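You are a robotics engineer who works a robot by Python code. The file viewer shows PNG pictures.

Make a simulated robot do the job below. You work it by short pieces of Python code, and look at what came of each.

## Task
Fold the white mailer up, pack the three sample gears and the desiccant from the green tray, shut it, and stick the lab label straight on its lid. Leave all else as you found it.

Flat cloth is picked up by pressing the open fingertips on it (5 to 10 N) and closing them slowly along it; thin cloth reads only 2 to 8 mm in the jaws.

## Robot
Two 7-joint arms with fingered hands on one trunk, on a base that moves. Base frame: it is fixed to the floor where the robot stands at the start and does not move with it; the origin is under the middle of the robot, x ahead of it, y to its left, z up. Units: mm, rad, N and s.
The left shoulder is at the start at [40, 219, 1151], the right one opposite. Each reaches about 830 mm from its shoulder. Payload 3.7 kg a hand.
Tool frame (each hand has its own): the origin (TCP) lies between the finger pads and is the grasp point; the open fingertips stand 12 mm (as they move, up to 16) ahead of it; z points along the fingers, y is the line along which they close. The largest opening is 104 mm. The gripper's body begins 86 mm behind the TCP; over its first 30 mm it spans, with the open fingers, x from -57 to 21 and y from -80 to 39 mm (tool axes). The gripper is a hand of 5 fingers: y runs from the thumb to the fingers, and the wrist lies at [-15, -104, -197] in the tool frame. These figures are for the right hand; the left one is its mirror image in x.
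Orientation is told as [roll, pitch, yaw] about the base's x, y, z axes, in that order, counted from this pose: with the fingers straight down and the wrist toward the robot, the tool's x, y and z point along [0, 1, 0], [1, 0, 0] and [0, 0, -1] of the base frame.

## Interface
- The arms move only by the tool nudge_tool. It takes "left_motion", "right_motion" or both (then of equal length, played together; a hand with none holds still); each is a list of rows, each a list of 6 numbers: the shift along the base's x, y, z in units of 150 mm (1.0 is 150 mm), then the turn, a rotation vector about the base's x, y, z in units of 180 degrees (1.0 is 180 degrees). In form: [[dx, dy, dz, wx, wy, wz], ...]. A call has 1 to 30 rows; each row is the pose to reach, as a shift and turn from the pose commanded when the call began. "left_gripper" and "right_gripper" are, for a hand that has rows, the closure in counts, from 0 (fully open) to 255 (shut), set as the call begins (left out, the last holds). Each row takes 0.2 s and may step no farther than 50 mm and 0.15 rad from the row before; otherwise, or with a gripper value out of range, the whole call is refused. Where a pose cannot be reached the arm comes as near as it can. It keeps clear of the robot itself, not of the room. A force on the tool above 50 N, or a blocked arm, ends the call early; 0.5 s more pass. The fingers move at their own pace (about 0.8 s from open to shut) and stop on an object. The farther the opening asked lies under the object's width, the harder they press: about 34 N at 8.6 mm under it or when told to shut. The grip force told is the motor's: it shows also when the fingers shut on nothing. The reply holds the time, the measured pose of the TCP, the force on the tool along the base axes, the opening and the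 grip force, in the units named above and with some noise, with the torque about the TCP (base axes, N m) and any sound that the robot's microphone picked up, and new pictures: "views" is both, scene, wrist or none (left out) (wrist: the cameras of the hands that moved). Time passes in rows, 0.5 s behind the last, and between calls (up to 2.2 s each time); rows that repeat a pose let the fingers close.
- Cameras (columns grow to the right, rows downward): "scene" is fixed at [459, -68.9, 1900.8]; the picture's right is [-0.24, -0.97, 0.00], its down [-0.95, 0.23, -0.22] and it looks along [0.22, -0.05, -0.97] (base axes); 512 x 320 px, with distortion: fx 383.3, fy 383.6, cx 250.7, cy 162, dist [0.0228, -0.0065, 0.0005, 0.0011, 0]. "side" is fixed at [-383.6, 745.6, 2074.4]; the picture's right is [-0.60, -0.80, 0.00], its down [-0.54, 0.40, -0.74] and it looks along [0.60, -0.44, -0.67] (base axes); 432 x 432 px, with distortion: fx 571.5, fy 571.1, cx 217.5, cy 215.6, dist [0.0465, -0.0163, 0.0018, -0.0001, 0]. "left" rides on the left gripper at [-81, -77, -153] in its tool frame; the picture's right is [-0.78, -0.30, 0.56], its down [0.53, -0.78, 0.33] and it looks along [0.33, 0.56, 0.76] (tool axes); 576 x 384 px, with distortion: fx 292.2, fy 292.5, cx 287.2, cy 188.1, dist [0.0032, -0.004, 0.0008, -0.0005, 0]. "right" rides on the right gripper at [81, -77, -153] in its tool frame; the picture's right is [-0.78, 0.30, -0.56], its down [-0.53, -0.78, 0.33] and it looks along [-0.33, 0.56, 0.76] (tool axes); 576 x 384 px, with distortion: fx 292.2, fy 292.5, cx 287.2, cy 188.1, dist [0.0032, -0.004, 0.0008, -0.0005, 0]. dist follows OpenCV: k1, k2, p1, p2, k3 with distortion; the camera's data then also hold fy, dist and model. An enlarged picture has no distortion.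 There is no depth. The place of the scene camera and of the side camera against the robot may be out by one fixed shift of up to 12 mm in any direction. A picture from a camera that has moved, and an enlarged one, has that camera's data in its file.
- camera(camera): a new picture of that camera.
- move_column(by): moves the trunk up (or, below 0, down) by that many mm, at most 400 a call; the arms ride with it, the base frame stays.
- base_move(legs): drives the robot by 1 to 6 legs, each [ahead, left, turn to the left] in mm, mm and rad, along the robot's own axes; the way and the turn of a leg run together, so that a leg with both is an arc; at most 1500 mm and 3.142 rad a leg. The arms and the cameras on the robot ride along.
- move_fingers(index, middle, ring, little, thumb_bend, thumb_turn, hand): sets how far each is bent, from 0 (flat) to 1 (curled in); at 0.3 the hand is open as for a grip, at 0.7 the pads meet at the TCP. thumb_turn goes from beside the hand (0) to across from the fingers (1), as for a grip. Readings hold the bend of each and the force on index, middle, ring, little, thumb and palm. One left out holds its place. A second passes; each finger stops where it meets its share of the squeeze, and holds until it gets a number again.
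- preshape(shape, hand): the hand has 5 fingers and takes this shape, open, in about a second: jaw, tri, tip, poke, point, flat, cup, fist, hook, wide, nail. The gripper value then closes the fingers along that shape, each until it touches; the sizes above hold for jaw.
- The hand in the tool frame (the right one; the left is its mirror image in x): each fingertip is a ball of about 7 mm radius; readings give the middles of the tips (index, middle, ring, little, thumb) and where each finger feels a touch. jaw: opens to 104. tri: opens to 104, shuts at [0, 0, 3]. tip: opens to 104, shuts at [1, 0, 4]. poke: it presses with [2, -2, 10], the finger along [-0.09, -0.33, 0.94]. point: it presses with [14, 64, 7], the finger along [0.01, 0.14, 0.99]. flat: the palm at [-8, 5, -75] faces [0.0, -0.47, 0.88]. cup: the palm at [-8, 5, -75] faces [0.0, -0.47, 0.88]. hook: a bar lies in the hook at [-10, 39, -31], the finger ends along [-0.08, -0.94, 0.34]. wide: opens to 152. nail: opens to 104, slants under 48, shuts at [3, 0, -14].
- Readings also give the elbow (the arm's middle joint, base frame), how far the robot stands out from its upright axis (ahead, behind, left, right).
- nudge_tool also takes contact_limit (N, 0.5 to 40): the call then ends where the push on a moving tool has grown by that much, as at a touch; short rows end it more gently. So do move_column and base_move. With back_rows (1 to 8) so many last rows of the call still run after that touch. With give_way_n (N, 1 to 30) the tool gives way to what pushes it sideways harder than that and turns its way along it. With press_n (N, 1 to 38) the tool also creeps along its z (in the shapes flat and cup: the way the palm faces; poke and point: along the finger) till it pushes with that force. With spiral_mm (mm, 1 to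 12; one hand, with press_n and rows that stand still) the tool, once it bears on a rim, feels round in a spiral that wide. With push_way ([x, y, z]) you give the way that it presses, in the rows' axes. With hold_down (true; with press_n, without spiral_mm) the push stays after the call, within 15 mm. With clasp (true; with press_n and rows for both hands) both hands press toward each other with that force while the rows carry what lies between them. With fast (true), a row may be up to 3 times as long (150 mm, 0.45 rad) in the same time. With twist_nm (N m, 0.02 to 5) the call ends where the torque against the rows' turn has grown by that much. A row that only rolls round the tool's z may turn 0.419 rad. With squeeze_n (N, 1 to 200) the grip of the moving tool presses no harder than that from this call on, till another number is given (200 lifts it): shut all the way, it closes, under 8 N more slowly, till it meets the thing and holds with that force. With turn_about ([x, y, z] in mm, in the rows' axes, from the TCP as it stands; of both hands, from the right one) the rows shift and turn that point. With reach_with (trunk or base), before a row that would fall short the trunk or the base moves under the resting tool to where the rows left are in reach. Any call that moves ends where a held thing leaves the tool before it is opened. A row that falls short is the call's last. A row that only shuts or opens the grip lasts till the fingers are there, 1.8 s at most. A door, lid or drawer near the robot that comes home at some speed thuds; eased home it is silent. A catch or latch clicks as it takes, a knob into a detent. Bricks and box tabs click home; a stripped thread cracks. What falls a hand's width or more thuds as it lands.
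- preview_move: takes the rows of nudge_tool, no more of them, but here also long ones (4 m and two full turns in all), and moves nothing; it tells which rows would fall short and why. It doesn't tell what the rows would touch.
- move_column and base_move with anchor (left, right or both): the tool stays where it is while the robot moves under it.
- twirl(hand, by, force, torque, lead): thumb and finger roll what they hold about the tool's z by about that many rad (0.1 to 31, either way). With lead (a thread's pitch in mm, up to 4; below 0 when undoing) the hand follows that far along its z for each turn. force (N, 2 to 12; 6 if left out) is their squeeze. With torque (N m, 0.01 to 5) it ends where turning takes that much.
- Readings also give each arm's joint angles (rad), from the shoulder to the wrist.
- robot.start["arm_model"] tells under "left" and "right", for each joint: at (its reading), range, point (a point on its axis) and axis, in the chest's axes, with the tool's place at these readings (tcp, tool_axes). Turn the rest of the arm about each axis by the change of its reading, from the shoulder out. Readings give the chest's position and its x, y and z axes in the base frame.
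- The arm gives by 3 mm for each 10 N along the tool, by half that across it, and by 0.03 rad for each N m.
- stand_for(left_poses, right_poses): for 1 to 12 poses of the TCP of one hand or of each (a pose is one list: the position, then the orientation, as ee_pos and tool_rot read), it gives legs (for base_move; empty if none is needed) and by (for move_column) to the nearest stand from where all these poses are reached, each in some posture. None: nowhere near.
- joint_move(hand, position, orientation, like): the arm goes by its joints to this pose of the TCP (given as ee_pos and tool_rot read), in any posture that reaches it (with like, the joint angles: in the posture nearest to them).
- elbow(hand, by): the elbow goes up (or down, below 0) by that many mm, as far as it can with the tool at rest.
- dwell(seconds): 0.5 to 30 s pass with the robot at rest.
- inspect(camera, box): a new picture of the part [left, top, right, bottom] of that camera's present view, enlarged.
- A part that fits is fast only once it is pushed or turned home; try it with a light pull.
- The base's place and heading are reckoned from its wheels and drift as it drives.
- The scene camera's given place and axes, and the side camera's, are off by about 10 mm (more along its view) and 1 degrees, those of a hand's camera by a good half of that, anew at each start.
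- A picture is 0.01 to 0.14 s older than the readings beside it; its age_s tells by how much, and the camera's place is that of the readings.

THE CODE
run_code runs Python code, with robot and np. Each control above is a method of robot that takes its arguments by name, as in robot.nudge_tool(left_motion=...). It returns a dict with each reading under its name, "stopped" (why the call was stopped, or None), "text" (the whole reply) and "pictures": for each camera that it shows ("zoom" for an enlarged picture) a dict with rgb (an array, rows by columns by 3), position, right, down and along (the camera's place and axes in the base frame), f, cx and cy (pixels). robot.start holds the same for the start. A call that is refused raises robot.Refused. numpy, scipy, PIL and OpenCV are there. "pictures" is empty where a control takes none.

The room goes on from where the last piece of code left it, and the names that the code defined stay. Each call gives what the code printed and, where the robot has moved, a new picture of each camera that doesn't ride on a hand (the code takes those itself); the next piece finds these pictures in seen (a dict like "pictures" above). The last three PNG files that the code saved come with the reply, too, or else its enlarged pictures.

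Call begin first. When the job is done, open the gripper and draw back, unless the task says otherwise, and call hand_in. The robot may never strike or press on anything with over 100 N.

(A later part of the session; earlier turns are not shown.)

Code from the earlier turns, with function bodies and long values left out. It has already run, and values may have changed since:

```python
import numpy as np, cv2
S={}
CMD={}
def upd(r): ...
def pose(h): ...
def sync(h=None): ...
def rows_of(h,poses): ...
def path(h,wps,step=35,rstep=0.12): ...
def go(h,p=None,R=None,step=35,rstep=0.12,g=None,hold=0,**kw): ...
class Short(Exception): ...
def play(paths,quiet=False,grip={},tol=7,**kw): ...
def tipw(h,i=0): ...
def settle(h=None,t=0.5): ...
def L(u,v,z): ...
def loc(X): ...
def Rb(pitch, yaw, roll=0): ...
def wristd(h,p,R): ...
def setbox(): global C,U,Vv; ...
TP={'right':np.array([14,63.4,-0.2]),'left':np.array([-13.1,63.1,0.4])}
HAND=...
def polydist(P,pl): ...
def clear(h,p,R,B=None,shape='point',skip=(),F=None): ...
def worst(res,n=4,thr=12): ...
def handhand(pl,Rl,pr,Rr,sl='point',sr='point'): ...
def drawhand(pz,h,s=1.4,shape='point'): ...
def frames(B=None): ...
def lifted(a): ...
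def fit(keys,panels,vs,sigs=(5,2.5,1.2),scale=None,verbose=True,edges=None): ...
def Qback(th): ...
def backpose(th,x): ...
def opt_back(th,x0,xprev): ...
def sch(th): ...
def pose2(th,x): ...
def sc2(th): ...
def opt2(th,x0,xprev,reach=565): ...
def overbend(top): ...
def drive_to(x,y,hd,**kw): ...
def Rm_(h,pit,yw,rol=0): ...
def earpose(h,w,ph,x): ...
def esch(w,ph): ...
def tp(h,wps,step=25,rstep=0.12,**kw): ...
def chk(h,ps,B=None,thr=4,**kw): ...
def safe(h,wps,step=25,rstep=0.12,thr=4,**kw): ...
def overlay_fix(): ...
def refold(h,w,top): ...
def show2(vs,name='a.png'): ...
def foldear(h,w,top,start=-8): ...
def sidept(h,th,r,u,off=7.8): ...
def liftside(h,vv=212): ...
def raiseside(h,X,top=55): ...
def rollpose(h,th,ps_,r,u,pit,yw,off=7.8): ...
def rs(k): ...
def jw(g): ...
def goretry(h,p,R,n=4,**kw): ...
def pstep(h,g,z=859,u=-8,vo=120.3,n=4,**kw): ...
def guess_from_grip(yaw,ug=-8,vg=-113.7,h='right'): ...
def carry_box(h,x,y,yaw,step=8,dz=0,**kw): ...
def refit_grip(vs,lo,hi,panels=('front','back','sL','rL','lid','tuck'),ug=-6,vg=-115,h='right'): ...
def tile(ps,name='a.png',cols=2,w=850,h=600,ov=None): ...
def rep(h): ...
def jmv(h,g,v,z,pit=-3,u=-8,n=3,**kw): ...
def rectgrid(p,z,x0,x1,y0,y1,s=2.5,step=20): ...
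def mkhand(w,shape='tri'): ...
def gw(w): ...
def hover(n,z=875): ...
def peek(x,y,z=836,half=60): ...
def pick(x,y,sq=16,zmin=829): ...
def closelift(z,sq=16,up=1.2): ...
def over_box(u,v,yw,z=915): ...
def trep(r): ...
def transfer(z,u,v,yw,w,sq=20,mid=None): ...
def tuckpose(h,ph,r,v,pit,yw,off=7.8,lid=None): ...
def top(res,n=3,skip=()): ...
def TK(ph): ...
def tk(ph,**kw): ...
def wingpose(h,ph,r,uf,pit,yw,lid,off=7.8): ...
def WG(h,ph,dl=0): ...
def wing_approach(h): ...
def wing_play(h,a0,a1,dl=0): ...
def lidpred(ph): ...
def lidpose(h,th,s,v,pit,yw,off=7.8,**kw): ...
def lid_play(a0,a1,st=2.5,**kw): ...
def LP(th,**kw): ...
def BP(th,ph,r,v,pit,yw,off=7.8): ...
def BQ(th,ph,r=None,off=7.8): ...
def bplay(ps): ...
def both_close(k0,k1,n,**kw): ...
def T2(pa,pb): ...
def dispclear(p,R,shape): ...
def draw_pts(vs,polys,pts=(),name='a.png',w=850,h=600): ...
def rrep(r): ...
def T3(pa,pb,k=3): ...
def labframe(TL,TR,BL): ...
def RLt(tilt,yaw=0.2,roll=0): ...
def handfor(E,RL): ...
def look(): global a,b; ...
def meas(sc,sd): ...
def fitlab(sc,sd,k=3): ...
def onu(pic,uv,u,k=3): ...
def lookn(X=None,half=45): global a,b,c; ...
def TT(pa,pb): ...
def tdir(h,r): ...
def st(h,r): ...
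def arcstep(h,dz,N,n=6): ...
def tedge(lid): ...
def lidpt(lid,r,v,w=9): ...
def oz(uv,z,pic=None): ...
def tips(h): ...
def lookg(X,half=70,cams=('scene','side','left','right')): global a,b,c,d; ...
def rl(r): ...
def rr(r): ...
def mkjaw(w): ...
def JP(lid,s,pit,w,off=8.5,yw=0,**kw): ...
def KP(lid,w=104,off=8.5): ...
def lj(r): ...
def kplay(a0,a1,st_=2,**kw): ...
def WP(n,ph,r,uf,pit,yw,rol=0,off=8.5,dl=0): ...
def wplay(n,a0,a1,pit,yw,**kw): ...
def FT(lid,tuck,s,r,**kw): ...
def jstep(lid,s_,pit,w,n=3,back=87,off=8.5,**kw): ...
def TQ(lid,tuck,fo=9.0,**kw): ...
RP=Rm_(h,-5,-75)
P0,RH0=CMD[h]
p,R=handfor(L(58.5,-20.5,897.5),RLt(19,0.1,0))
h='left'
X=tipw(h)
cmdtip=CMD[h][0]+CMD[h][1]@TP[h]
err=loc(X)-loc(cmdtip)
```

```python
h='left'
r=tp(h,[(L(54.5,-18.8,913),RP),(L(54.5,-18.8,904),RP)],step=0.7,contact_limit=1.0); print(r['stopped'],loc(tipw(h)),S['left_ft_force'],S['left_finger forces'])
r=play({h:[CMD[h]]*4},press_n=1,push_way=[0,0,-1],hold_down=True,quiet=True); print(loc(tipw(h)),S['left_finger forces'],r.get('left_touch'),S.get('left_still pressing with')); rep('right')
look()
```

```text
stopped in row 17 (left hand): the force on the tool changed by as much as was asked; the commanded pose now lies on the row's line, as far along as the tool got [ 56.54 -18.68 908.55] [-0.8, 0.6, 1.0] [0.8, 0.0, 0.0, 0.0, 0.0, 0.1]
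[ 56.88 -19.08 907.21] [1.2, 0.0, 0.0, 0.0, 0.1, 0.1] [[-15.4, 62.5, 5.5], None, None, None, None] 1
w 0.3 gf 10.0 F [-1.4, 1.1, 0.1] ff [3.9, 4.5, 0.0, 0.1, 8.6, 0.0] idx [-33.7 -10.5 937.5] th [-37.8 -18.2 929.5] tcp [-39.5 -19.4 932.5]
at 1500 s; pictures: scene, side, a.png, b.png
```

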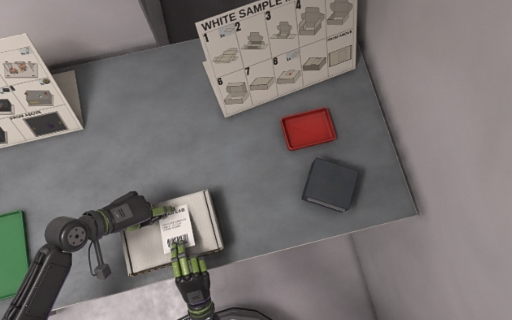

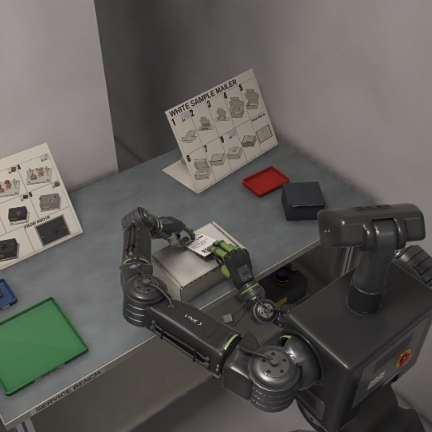

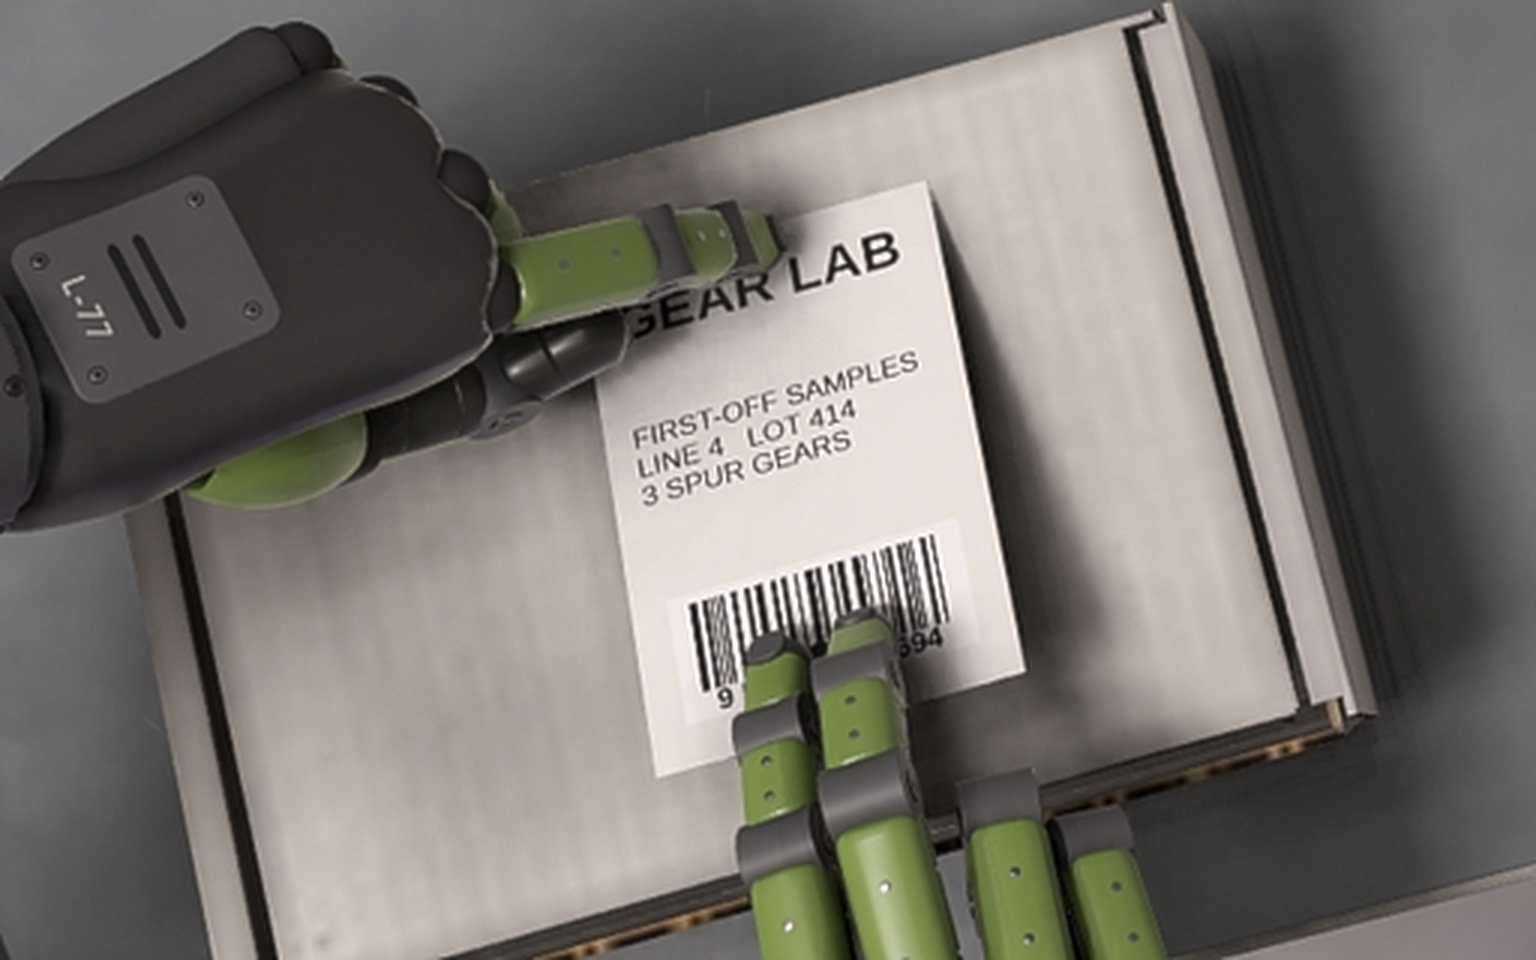

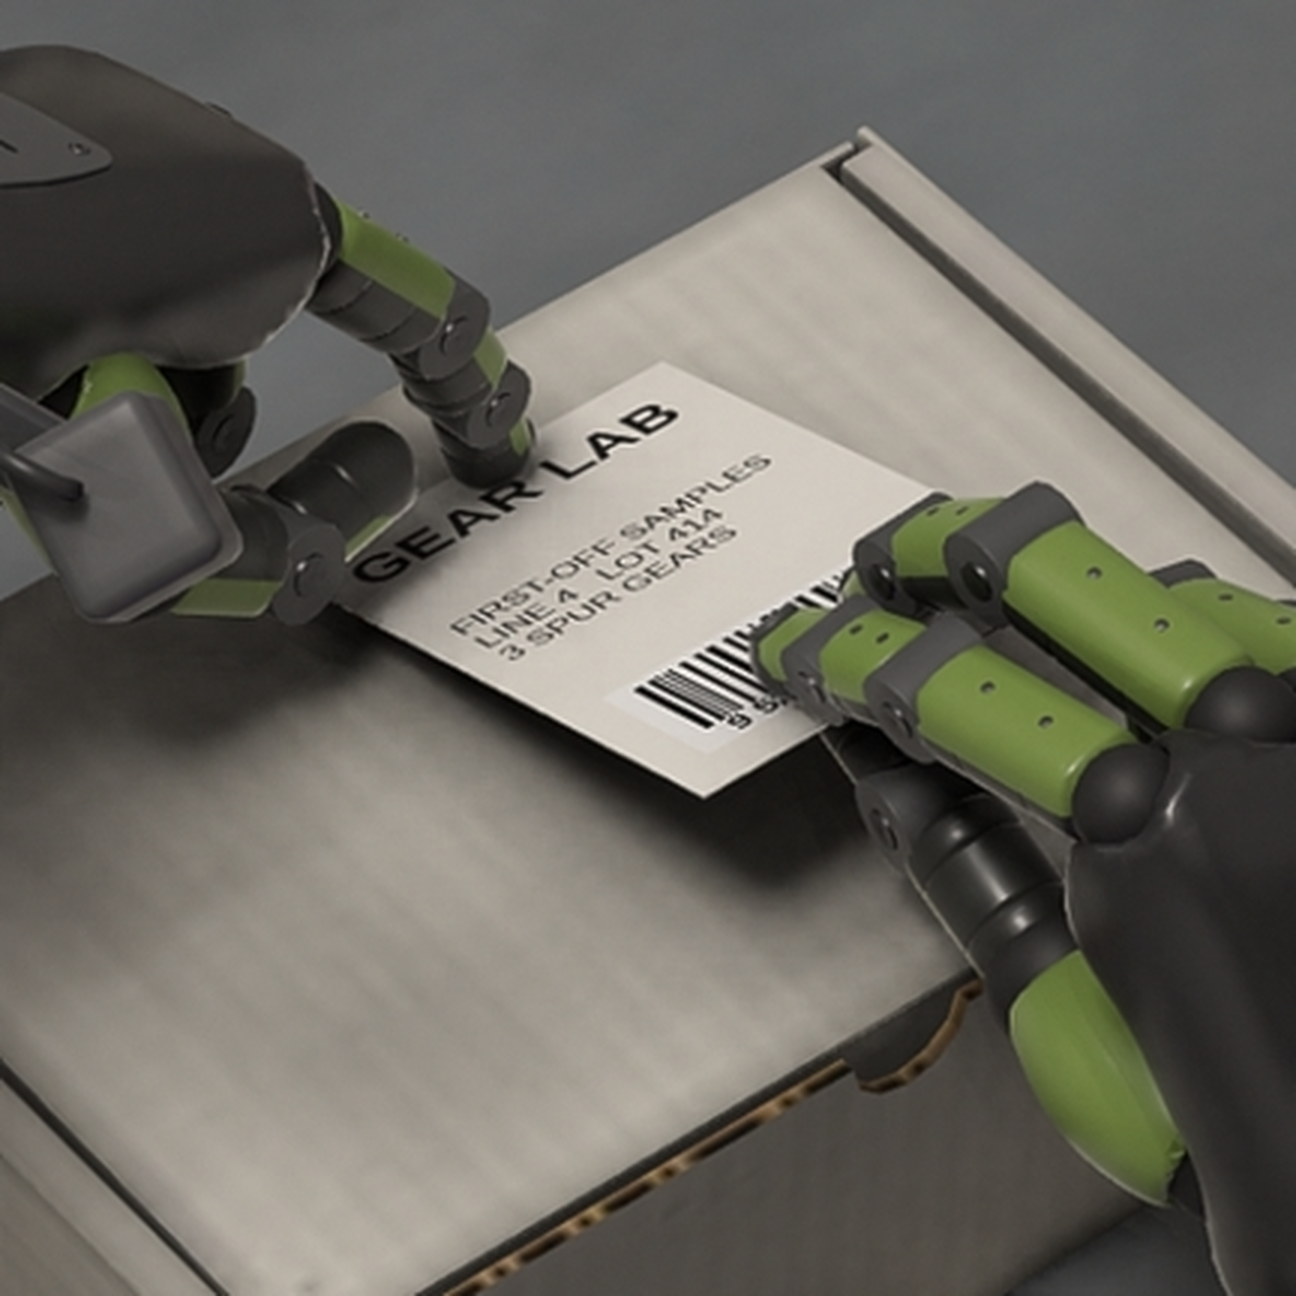

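```python
h='right'
r=upd(robot.move_fingers(index=0.63,middle=0.63,hand=h)); rep(h); print(S['right_bend'],S['right_fingertips'],S['left_finger forces'])
r=upd(robot.move_fingers(index=0.36,middle=0.36,hand=h)); rep(h); print(S['right_bend'],S['right_fingertips'],S['left_finger forces'],S.get('left_still pressing with'))
look()
```

```text
w 4.5 gf 0.0 F [-0.1, 0.2, -0.3] ff [0.0, 0.0, 0.0, 0.1, 0.0, 0.0] idx [-33.2 -10.  947.6] th [-37.2 -18.4 929.6] tcp [-39.2 -19.4 932.4]
[0.64, 0.63, 1.0, 1.0, 0.71, 1.0] [[10.2, 15.4, 3.9], [-6.9, 13.9, 3.8], [-24.2, -4.5, -65.7], [-35.5, -4.5, -70.8], [0.9, -2.6, 2.3]] [1.2, 0.0, 0.0, 0.0, 0.0, 0.0]
w 26.3 gf 0.1 F [0.4, 0.0, -0.5] ff [0.0, 0.0, 0.0, 0.0, 0.2, 0.0] idx [-28.8 -15.4 967.8] th [-38.4 -18.3 928. ] tcp [-39.3 -19.4 932.4]
[0.45, 0.51, 1.0, 1.0, 0.75, 1.0] [[5.8, 36.2, 5.8], [-9.8, 30.6, 5.3], [-24.2, -4.5, -65.7], [-35.5, -4.5, -70.8], [0.9, -4.3, 1.4]] [0.9, 0.0, 0.0, 0.0, 0.1, 0.0] 1
at 1502 s; pictures: scene, side, a.png, b.png
```

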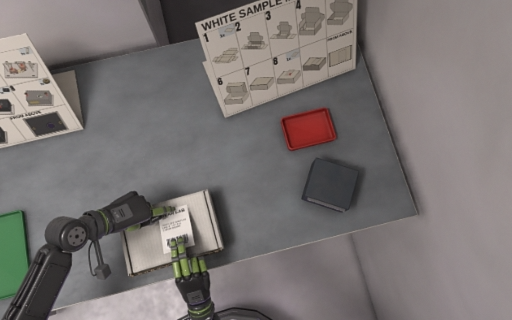

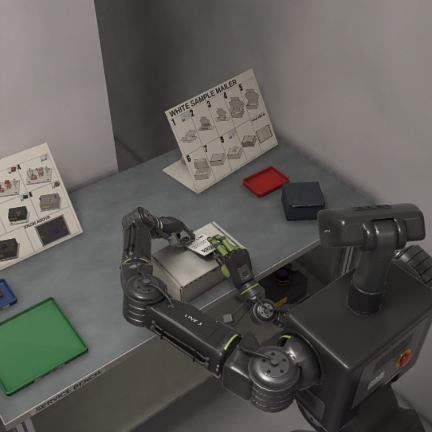

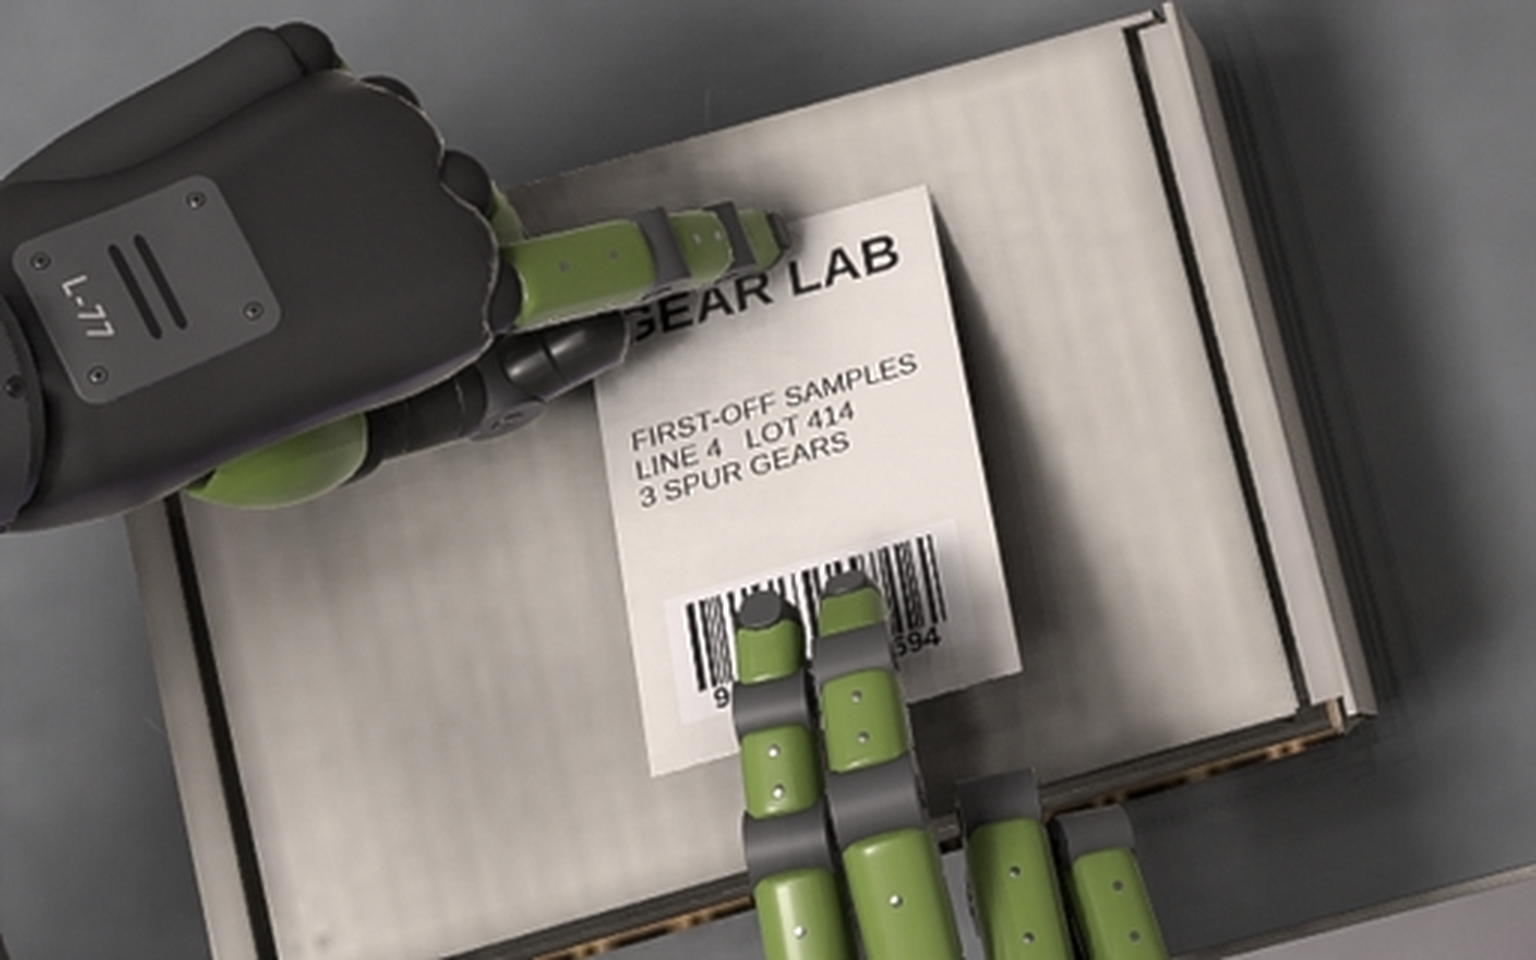

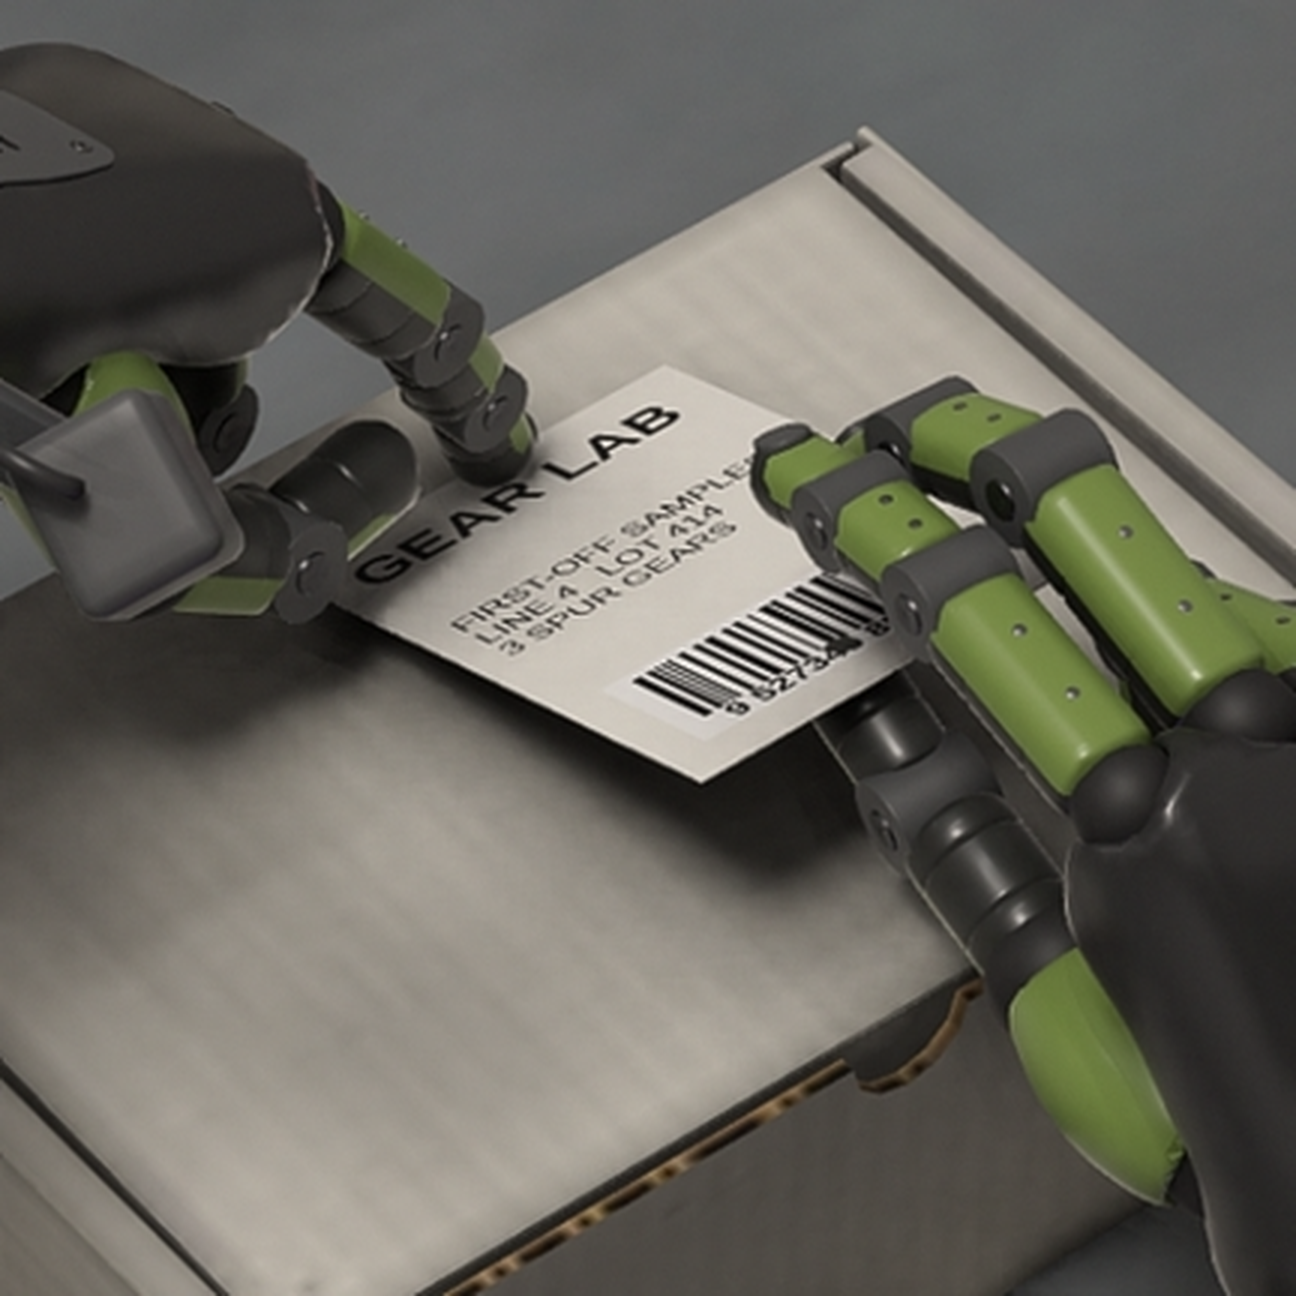

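```python
h='right'; upd(robot.dwell(seconds=1.0)); rep(h); print(S['right_bend'],S['right_fingertips'])
fitlab({'TR':(926,185),'BL':(651,777),'BR':(1022,671)},{'TR':(665,365),'BL':(701,783)})
tt=np.array(S['right_fingertips'][4]); p,R=CMD[h]; T0=loc(p+R@tt); print(T0, loc(tipw(h,4)))
H=dict(HAND[mkhand(90)]); a_=(1,-28,-55); b_=(0.5,-15.5,-21)
H['th1']=((2,-30,-95),a_,16); H['th2']=(a_,b_,9.5); H['th3']=(b_,tuple(tt),7.5); HAND['rt']=H
def THP(u,v,z,pit): R=Rb(pit,0); return L(u,v,z)-R@tt,R
v0=T0[1]; u0=T0[0]
wps=[THP(u0,v0,925,-72),THP(u0,v0,918,-60),THP(u0-1,v0,913,-48),THP(u0-2,v0,911,-36)]
for q_ in wps: print(top(clear(h,*q_,shape='rt'),3),handhand(*pose('left'),*q_,sr='rt'),int(wristd(h,*q_)))
ps=path(h,wps,step=1.5,rstep=0.025); print(len(ps)); print(robot.preview_move(right_motion=rows_of(h,wps))['text'].split('\n')[0])
```

```text
w 35.9 gf 0.0 F [0.3, -0.1, -0.1] ff [0.0, 0.0, 0.0, 0.0, 0.1, 0.1] idx [-27.8 -16.9 977.7] th [-37.4 -17.9 929.5] tcp [-39.3 -19.5 932.4]
[0.37, 0.42, 1.0, 1.0, 0.76, 1.0] [[4.9, 46.2, 5.6], [-11.2, 43.0, 5.1], [-24.2, -4.5, -65.7], [-35.5, -4.5, -70.8], [1.5, -2.7, 2.2]]
edge [ 57.9 -21.1 899.1] yaw 0.09 tilt 20.2 roll 0.3 res 0.23
[-36.26 -15.7  930.49] [-37.43 -17.86 929.52]
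[(11, 'th2', 'front'), (13, 'th1', 'front'), (14, 'th2', 'lid')] (53, 'idx1', 'idx3') 399
[(12, 'th2', 'lid'), (13, 'th2', 'front'), (13, 'th3', 'lid')] (43, 'idx1', 'idx3') 375
[(8, 'th3', 'lid'), (13, 'th2', 'lid'), (15, 'th2', 'front')] (35, 'idx1', 'idx3') 360
[(6, 'th3', 'lid'), (16, 'th2', 'lid'), (18, 'th2', 'tuck')] (28, 'th3', 'idx3') 357
35
every row is in reach
at 1503 s; pictures: scene, side
```

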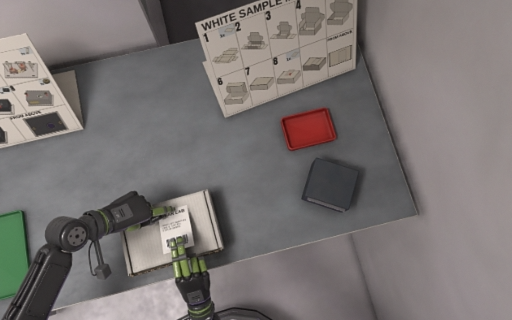

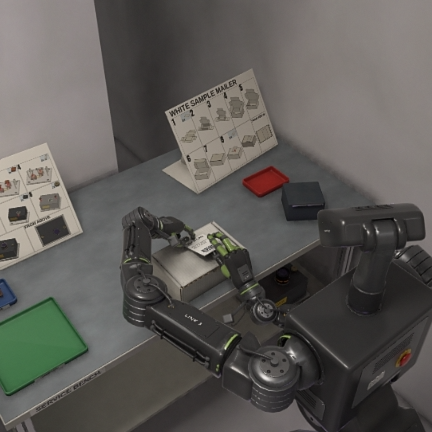

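```python
h='right'
ps=path(h,wps[:2],step=1.2,rstep=0.02); print(len(ps))
r=play({h:ps},quiet=True,contact_limit=3); print(r['stopped']); rep(h); print(S['left_finger forces'],loc(tipw('left')),S.get('left_still pressing with'))
look()
```

```text
21
None
w 40.4 gf 0.1 F [-0.3, -0.8, -0.9] ff [0.1, 0.0, 0.0, 0.0, 0.0, 0.0] idx [ -7.6 -13.7 961.6] th [-37.4 -19.3 916.4] tcp [-36.9 -19.3 919.8]
[0.8, 0.0, 0.0, 0.1, 0.0, 0.0] [ 55.06 -19.88 906.13] 1
at 1508 s; pictures: scene, side, a.png, b.png
```

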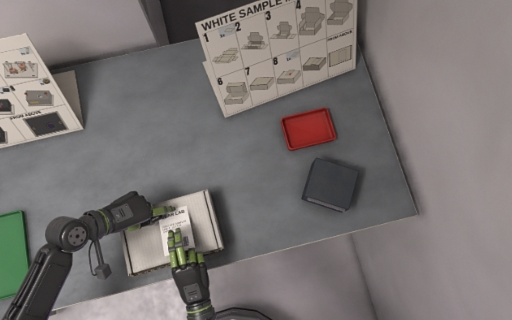

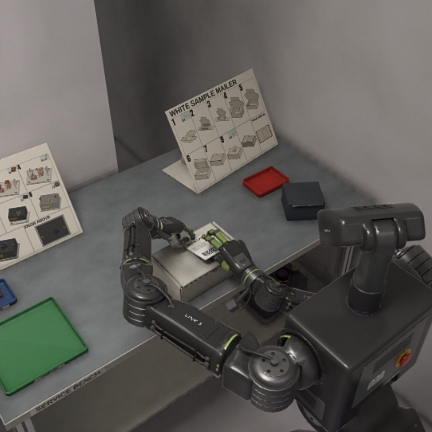

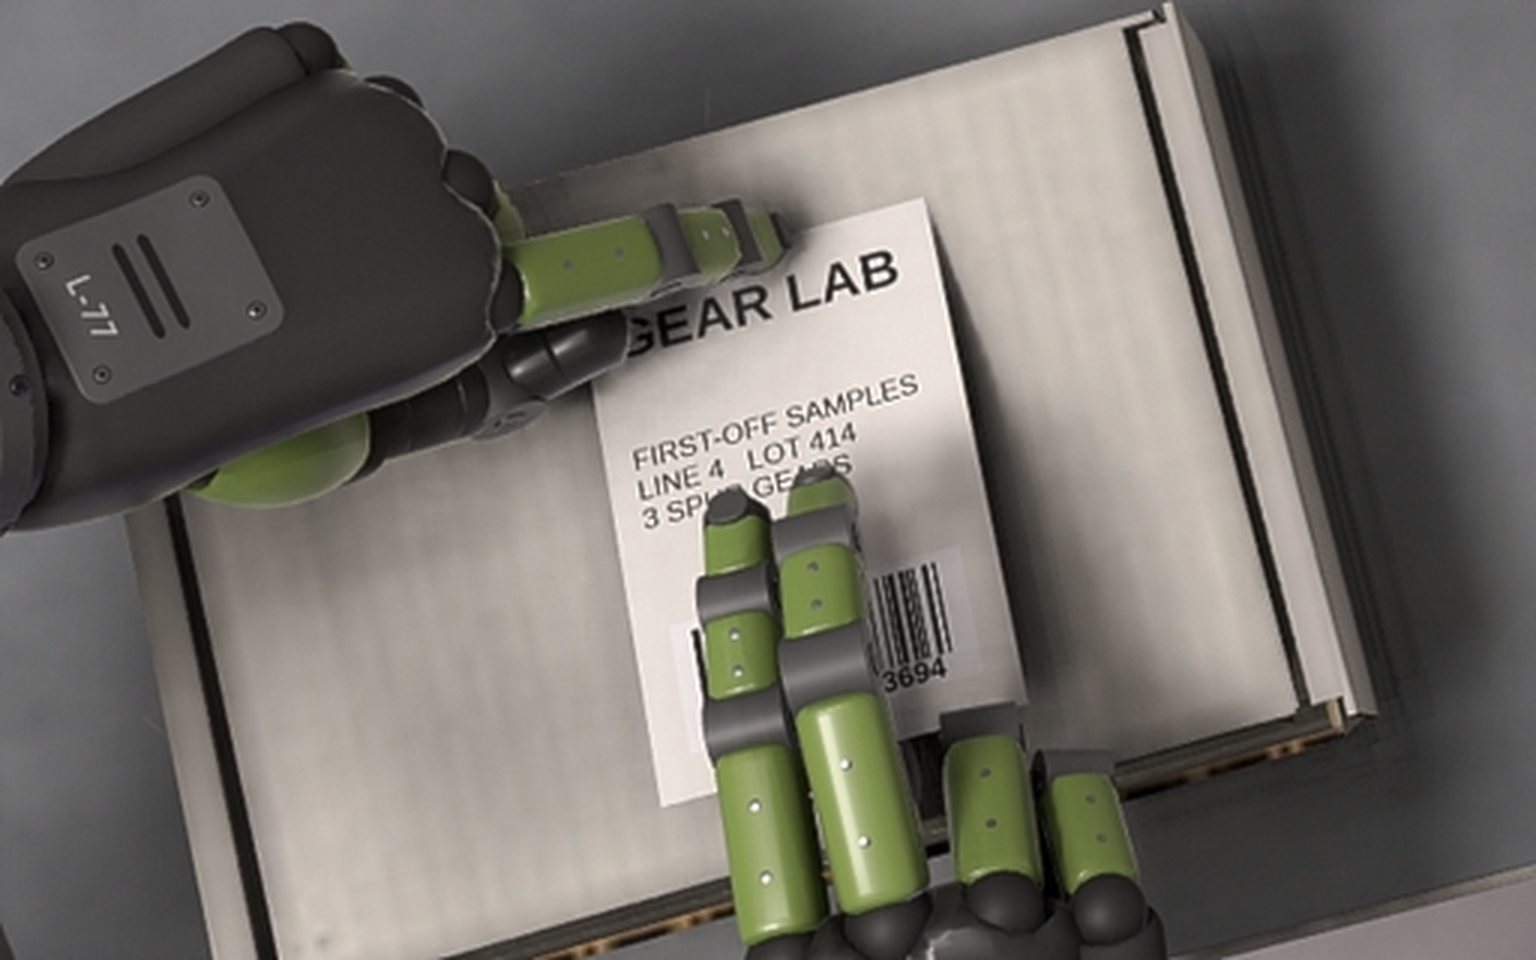

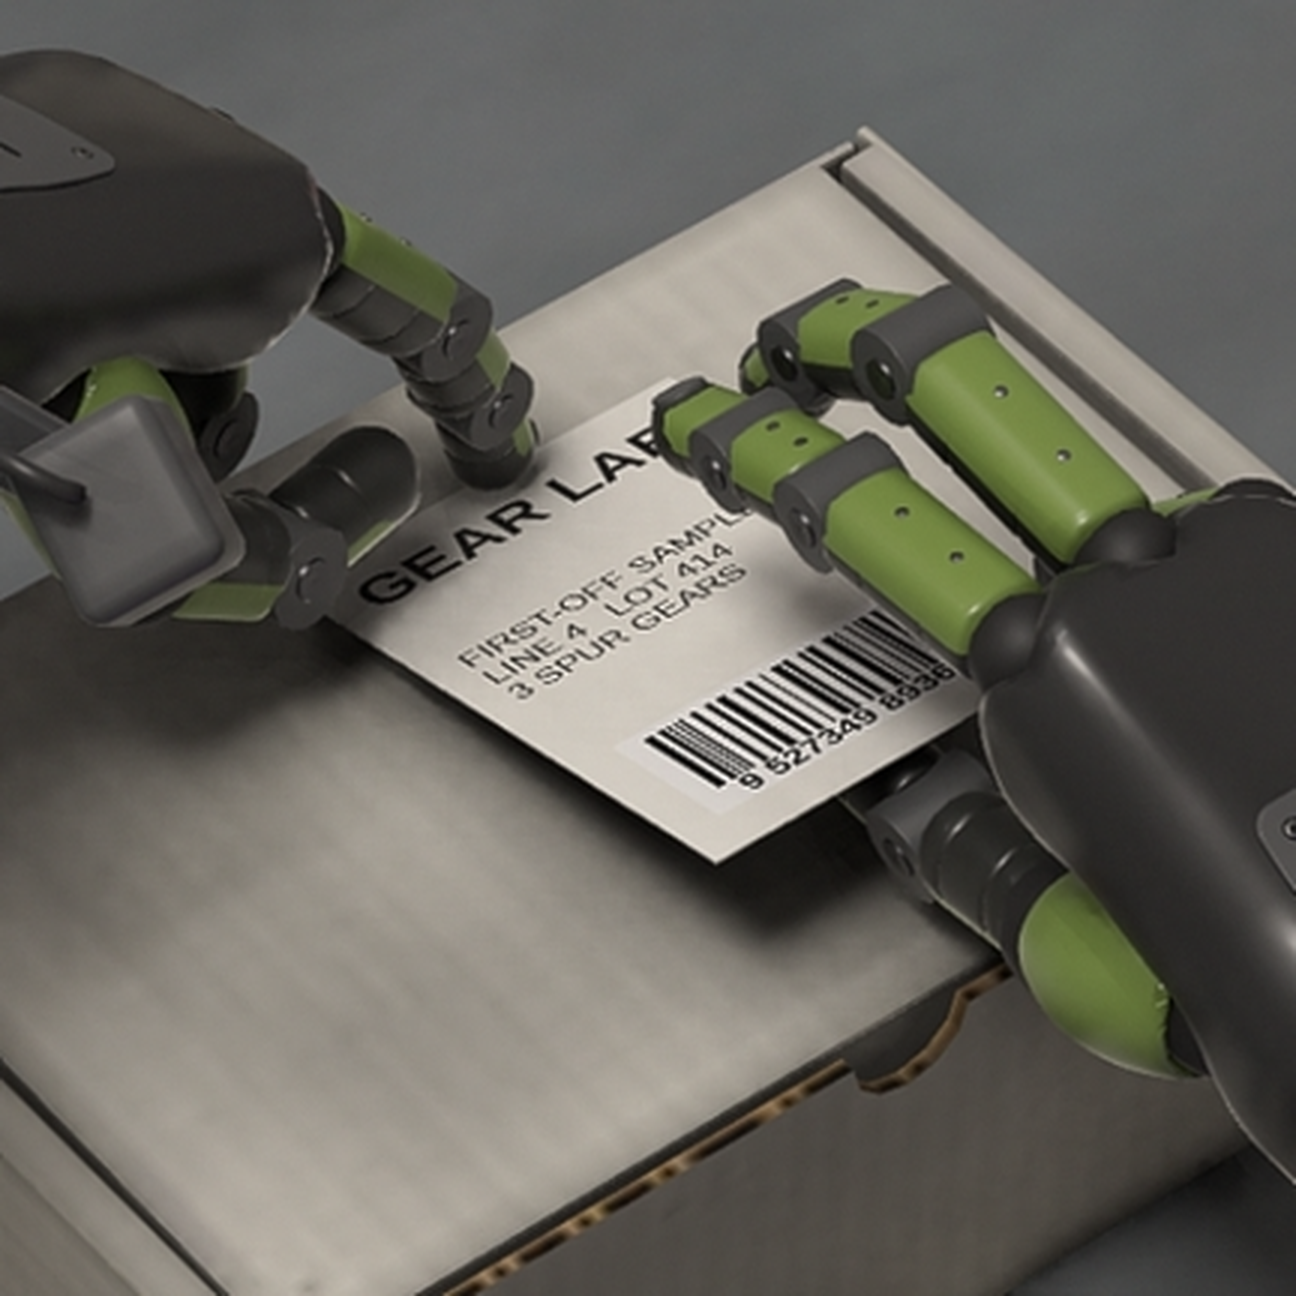

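```python
fitlab({'TR':(923,197),'BL':(661,807)},{'BL':(717,863)})
h='left'; sync(h); p,R=CMD[h]
try: go(h,p+[0,0,8],R,step=0.8,quiet=True)
except Short as e: print('short',e)
settle(h); go(h,CMD[h][0]+[0,0,22]+15*U+35*Vv,None,step=6,quiet=True); print(loc(tipw(h)))
look()
```

```text
edge [ 57.2 -22.1 911.7] yaw -2.39 tilt 1.6 roll 19.4 res 0.29
[ 70.93  18.23 937.05]
at 1512 s; pictures: scene, side, a.png, b.png
```

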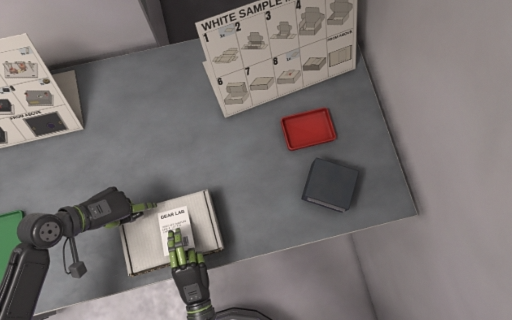

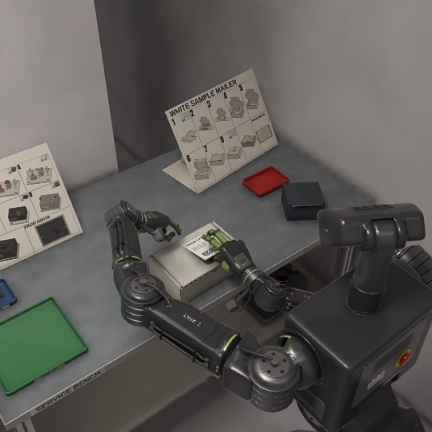

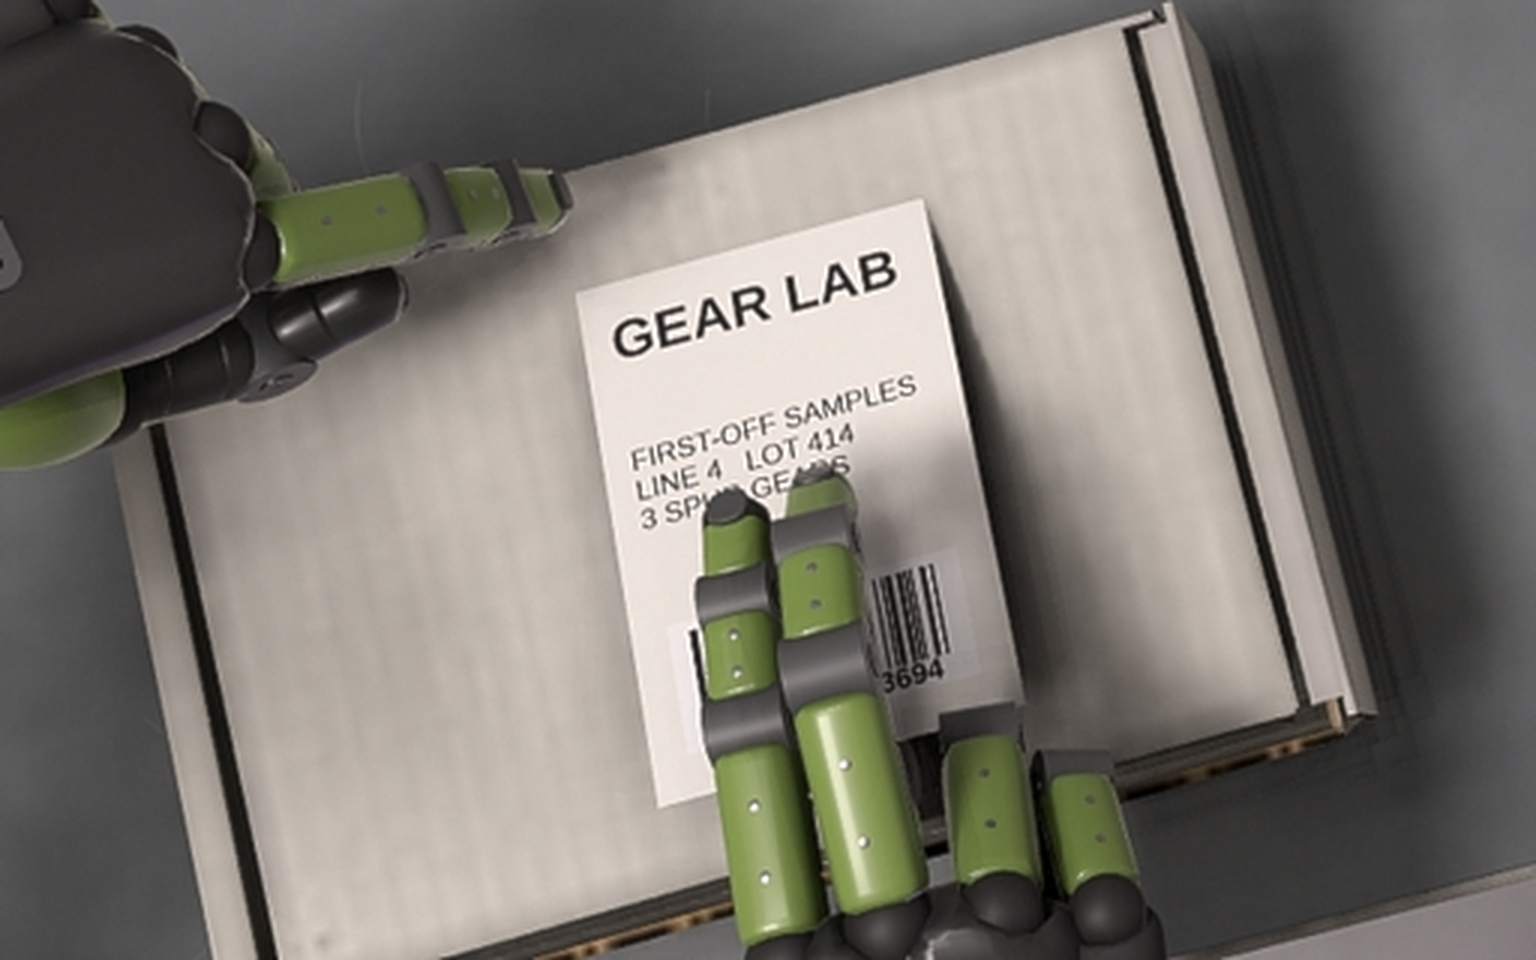

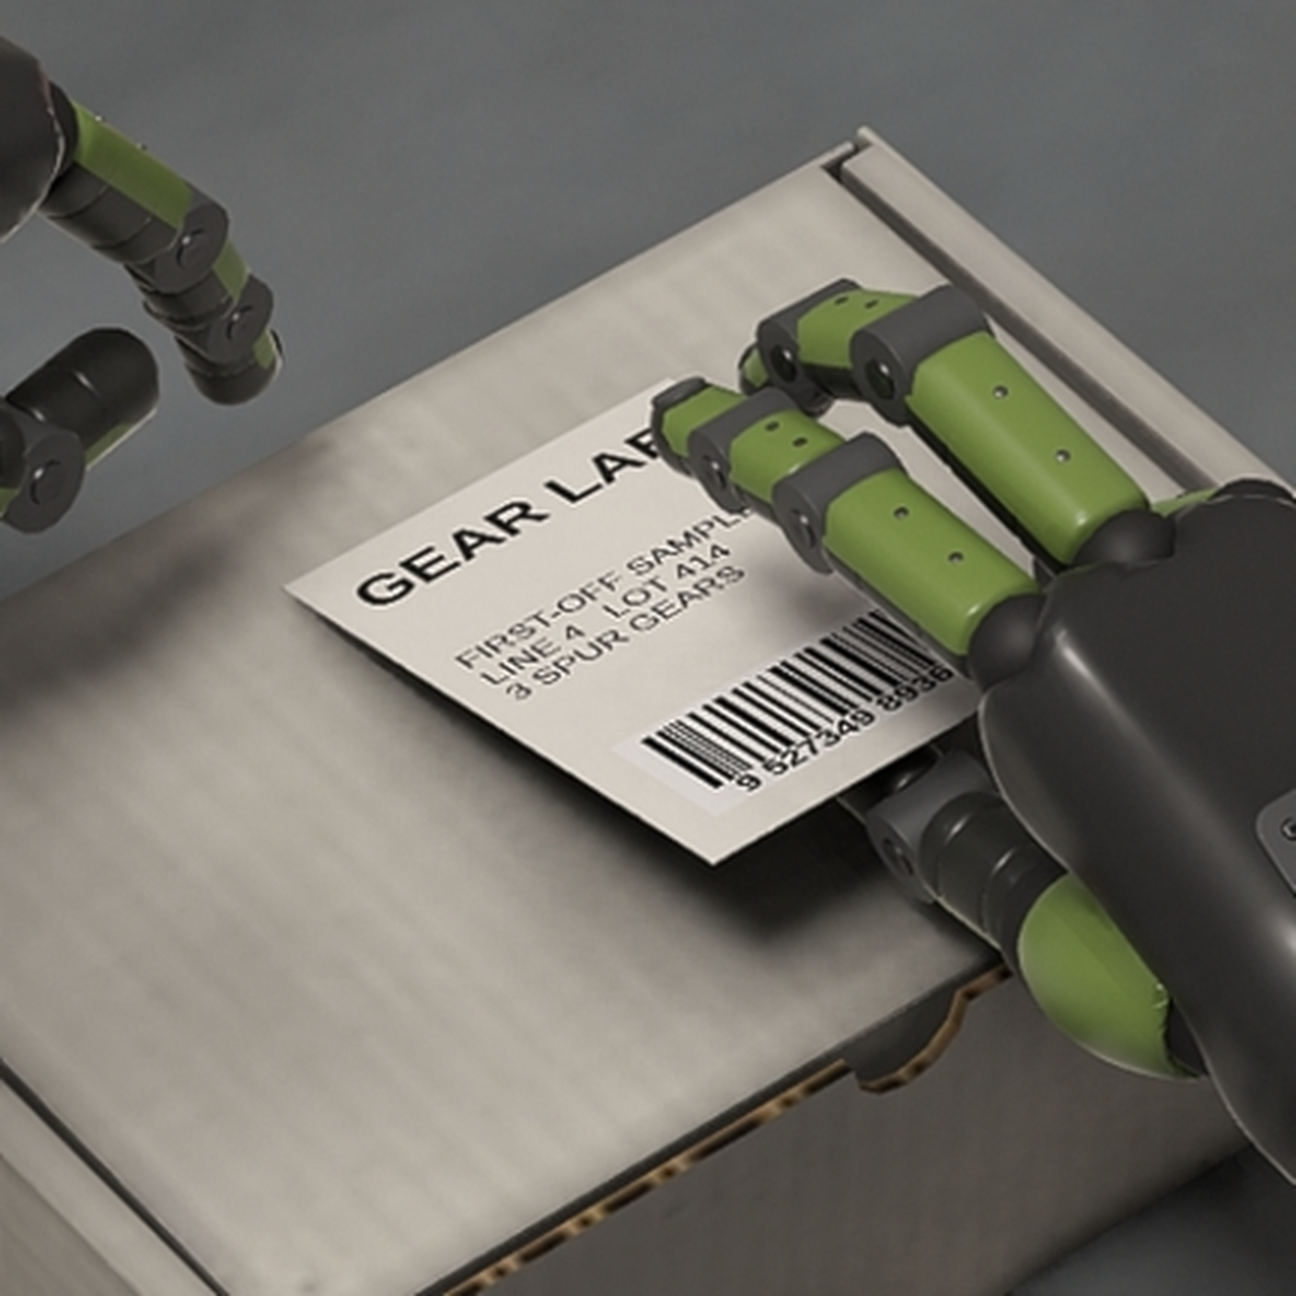

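```python
fitlab({'TL':(576,293),'TR':(922,198),'BL':(658,808)},{'TL':(283,589),'BL':(714,864)})
h='right'
wps2=[THP(u0,v0,913,-48),THP(u0-1,v0,911,-33)]
for q_ in wps2: print(top(clear(h,*q_,shape='rt'),2),handhand(*pose('left'),*q_,sr='rt'))
r=play({h:path(h,wps2,step=1.2,rstep=0.02)},quiet=True,contact_limit=3); print(r['stopped']); rep(h)
r=play({h:path(h,[THP(u0-1,v0,899,-33)],step=0.6)},quiet=True,contact_limit=1.2); print(r['stopped']); rep(h); print(r.get('right_touch'))
look()
```

```text
edge [ 55.3 -19.9 899.2] yaw -0.46 tilt 14.7 roll -0.8 res 0.32
[(8, 'th3', 'lid'), (13, 'th2', 'lid')] (61, 'idx3', 'idx3')
[(6, 'th3', 'lid'), (17, 'th2', 'lid')] (53, 'idx3', 'idx3')
None
w 40.4 gf 0.0 F [-0.5, -0.3, -0.2] ff [0.0, 0.0, 0.1, 0.1, 0.0, 0.1] idx [  8.9 -13.1 936.6] th [-38.2 -18.7 909.8] tcp [-36.2 -18.7 912.5]
stopped in row 11 (right hand): the force on the tool changed by as much as was asked; the commanded pose now lies on the row's line, as far along as the tool got
w 39.2 gf 0.1 F [0.2, 0.8, 0.2] ff [0.1, 0.0, 0.0, 0.0, 0.4, 0.0] idx [  7.4 -13.5 933. ] th [-39.8 -18.  906. ] tcp [-37.7 -19.  908.9]
None
at 1520 s; pictures: scene, side, a.png, b.png
```

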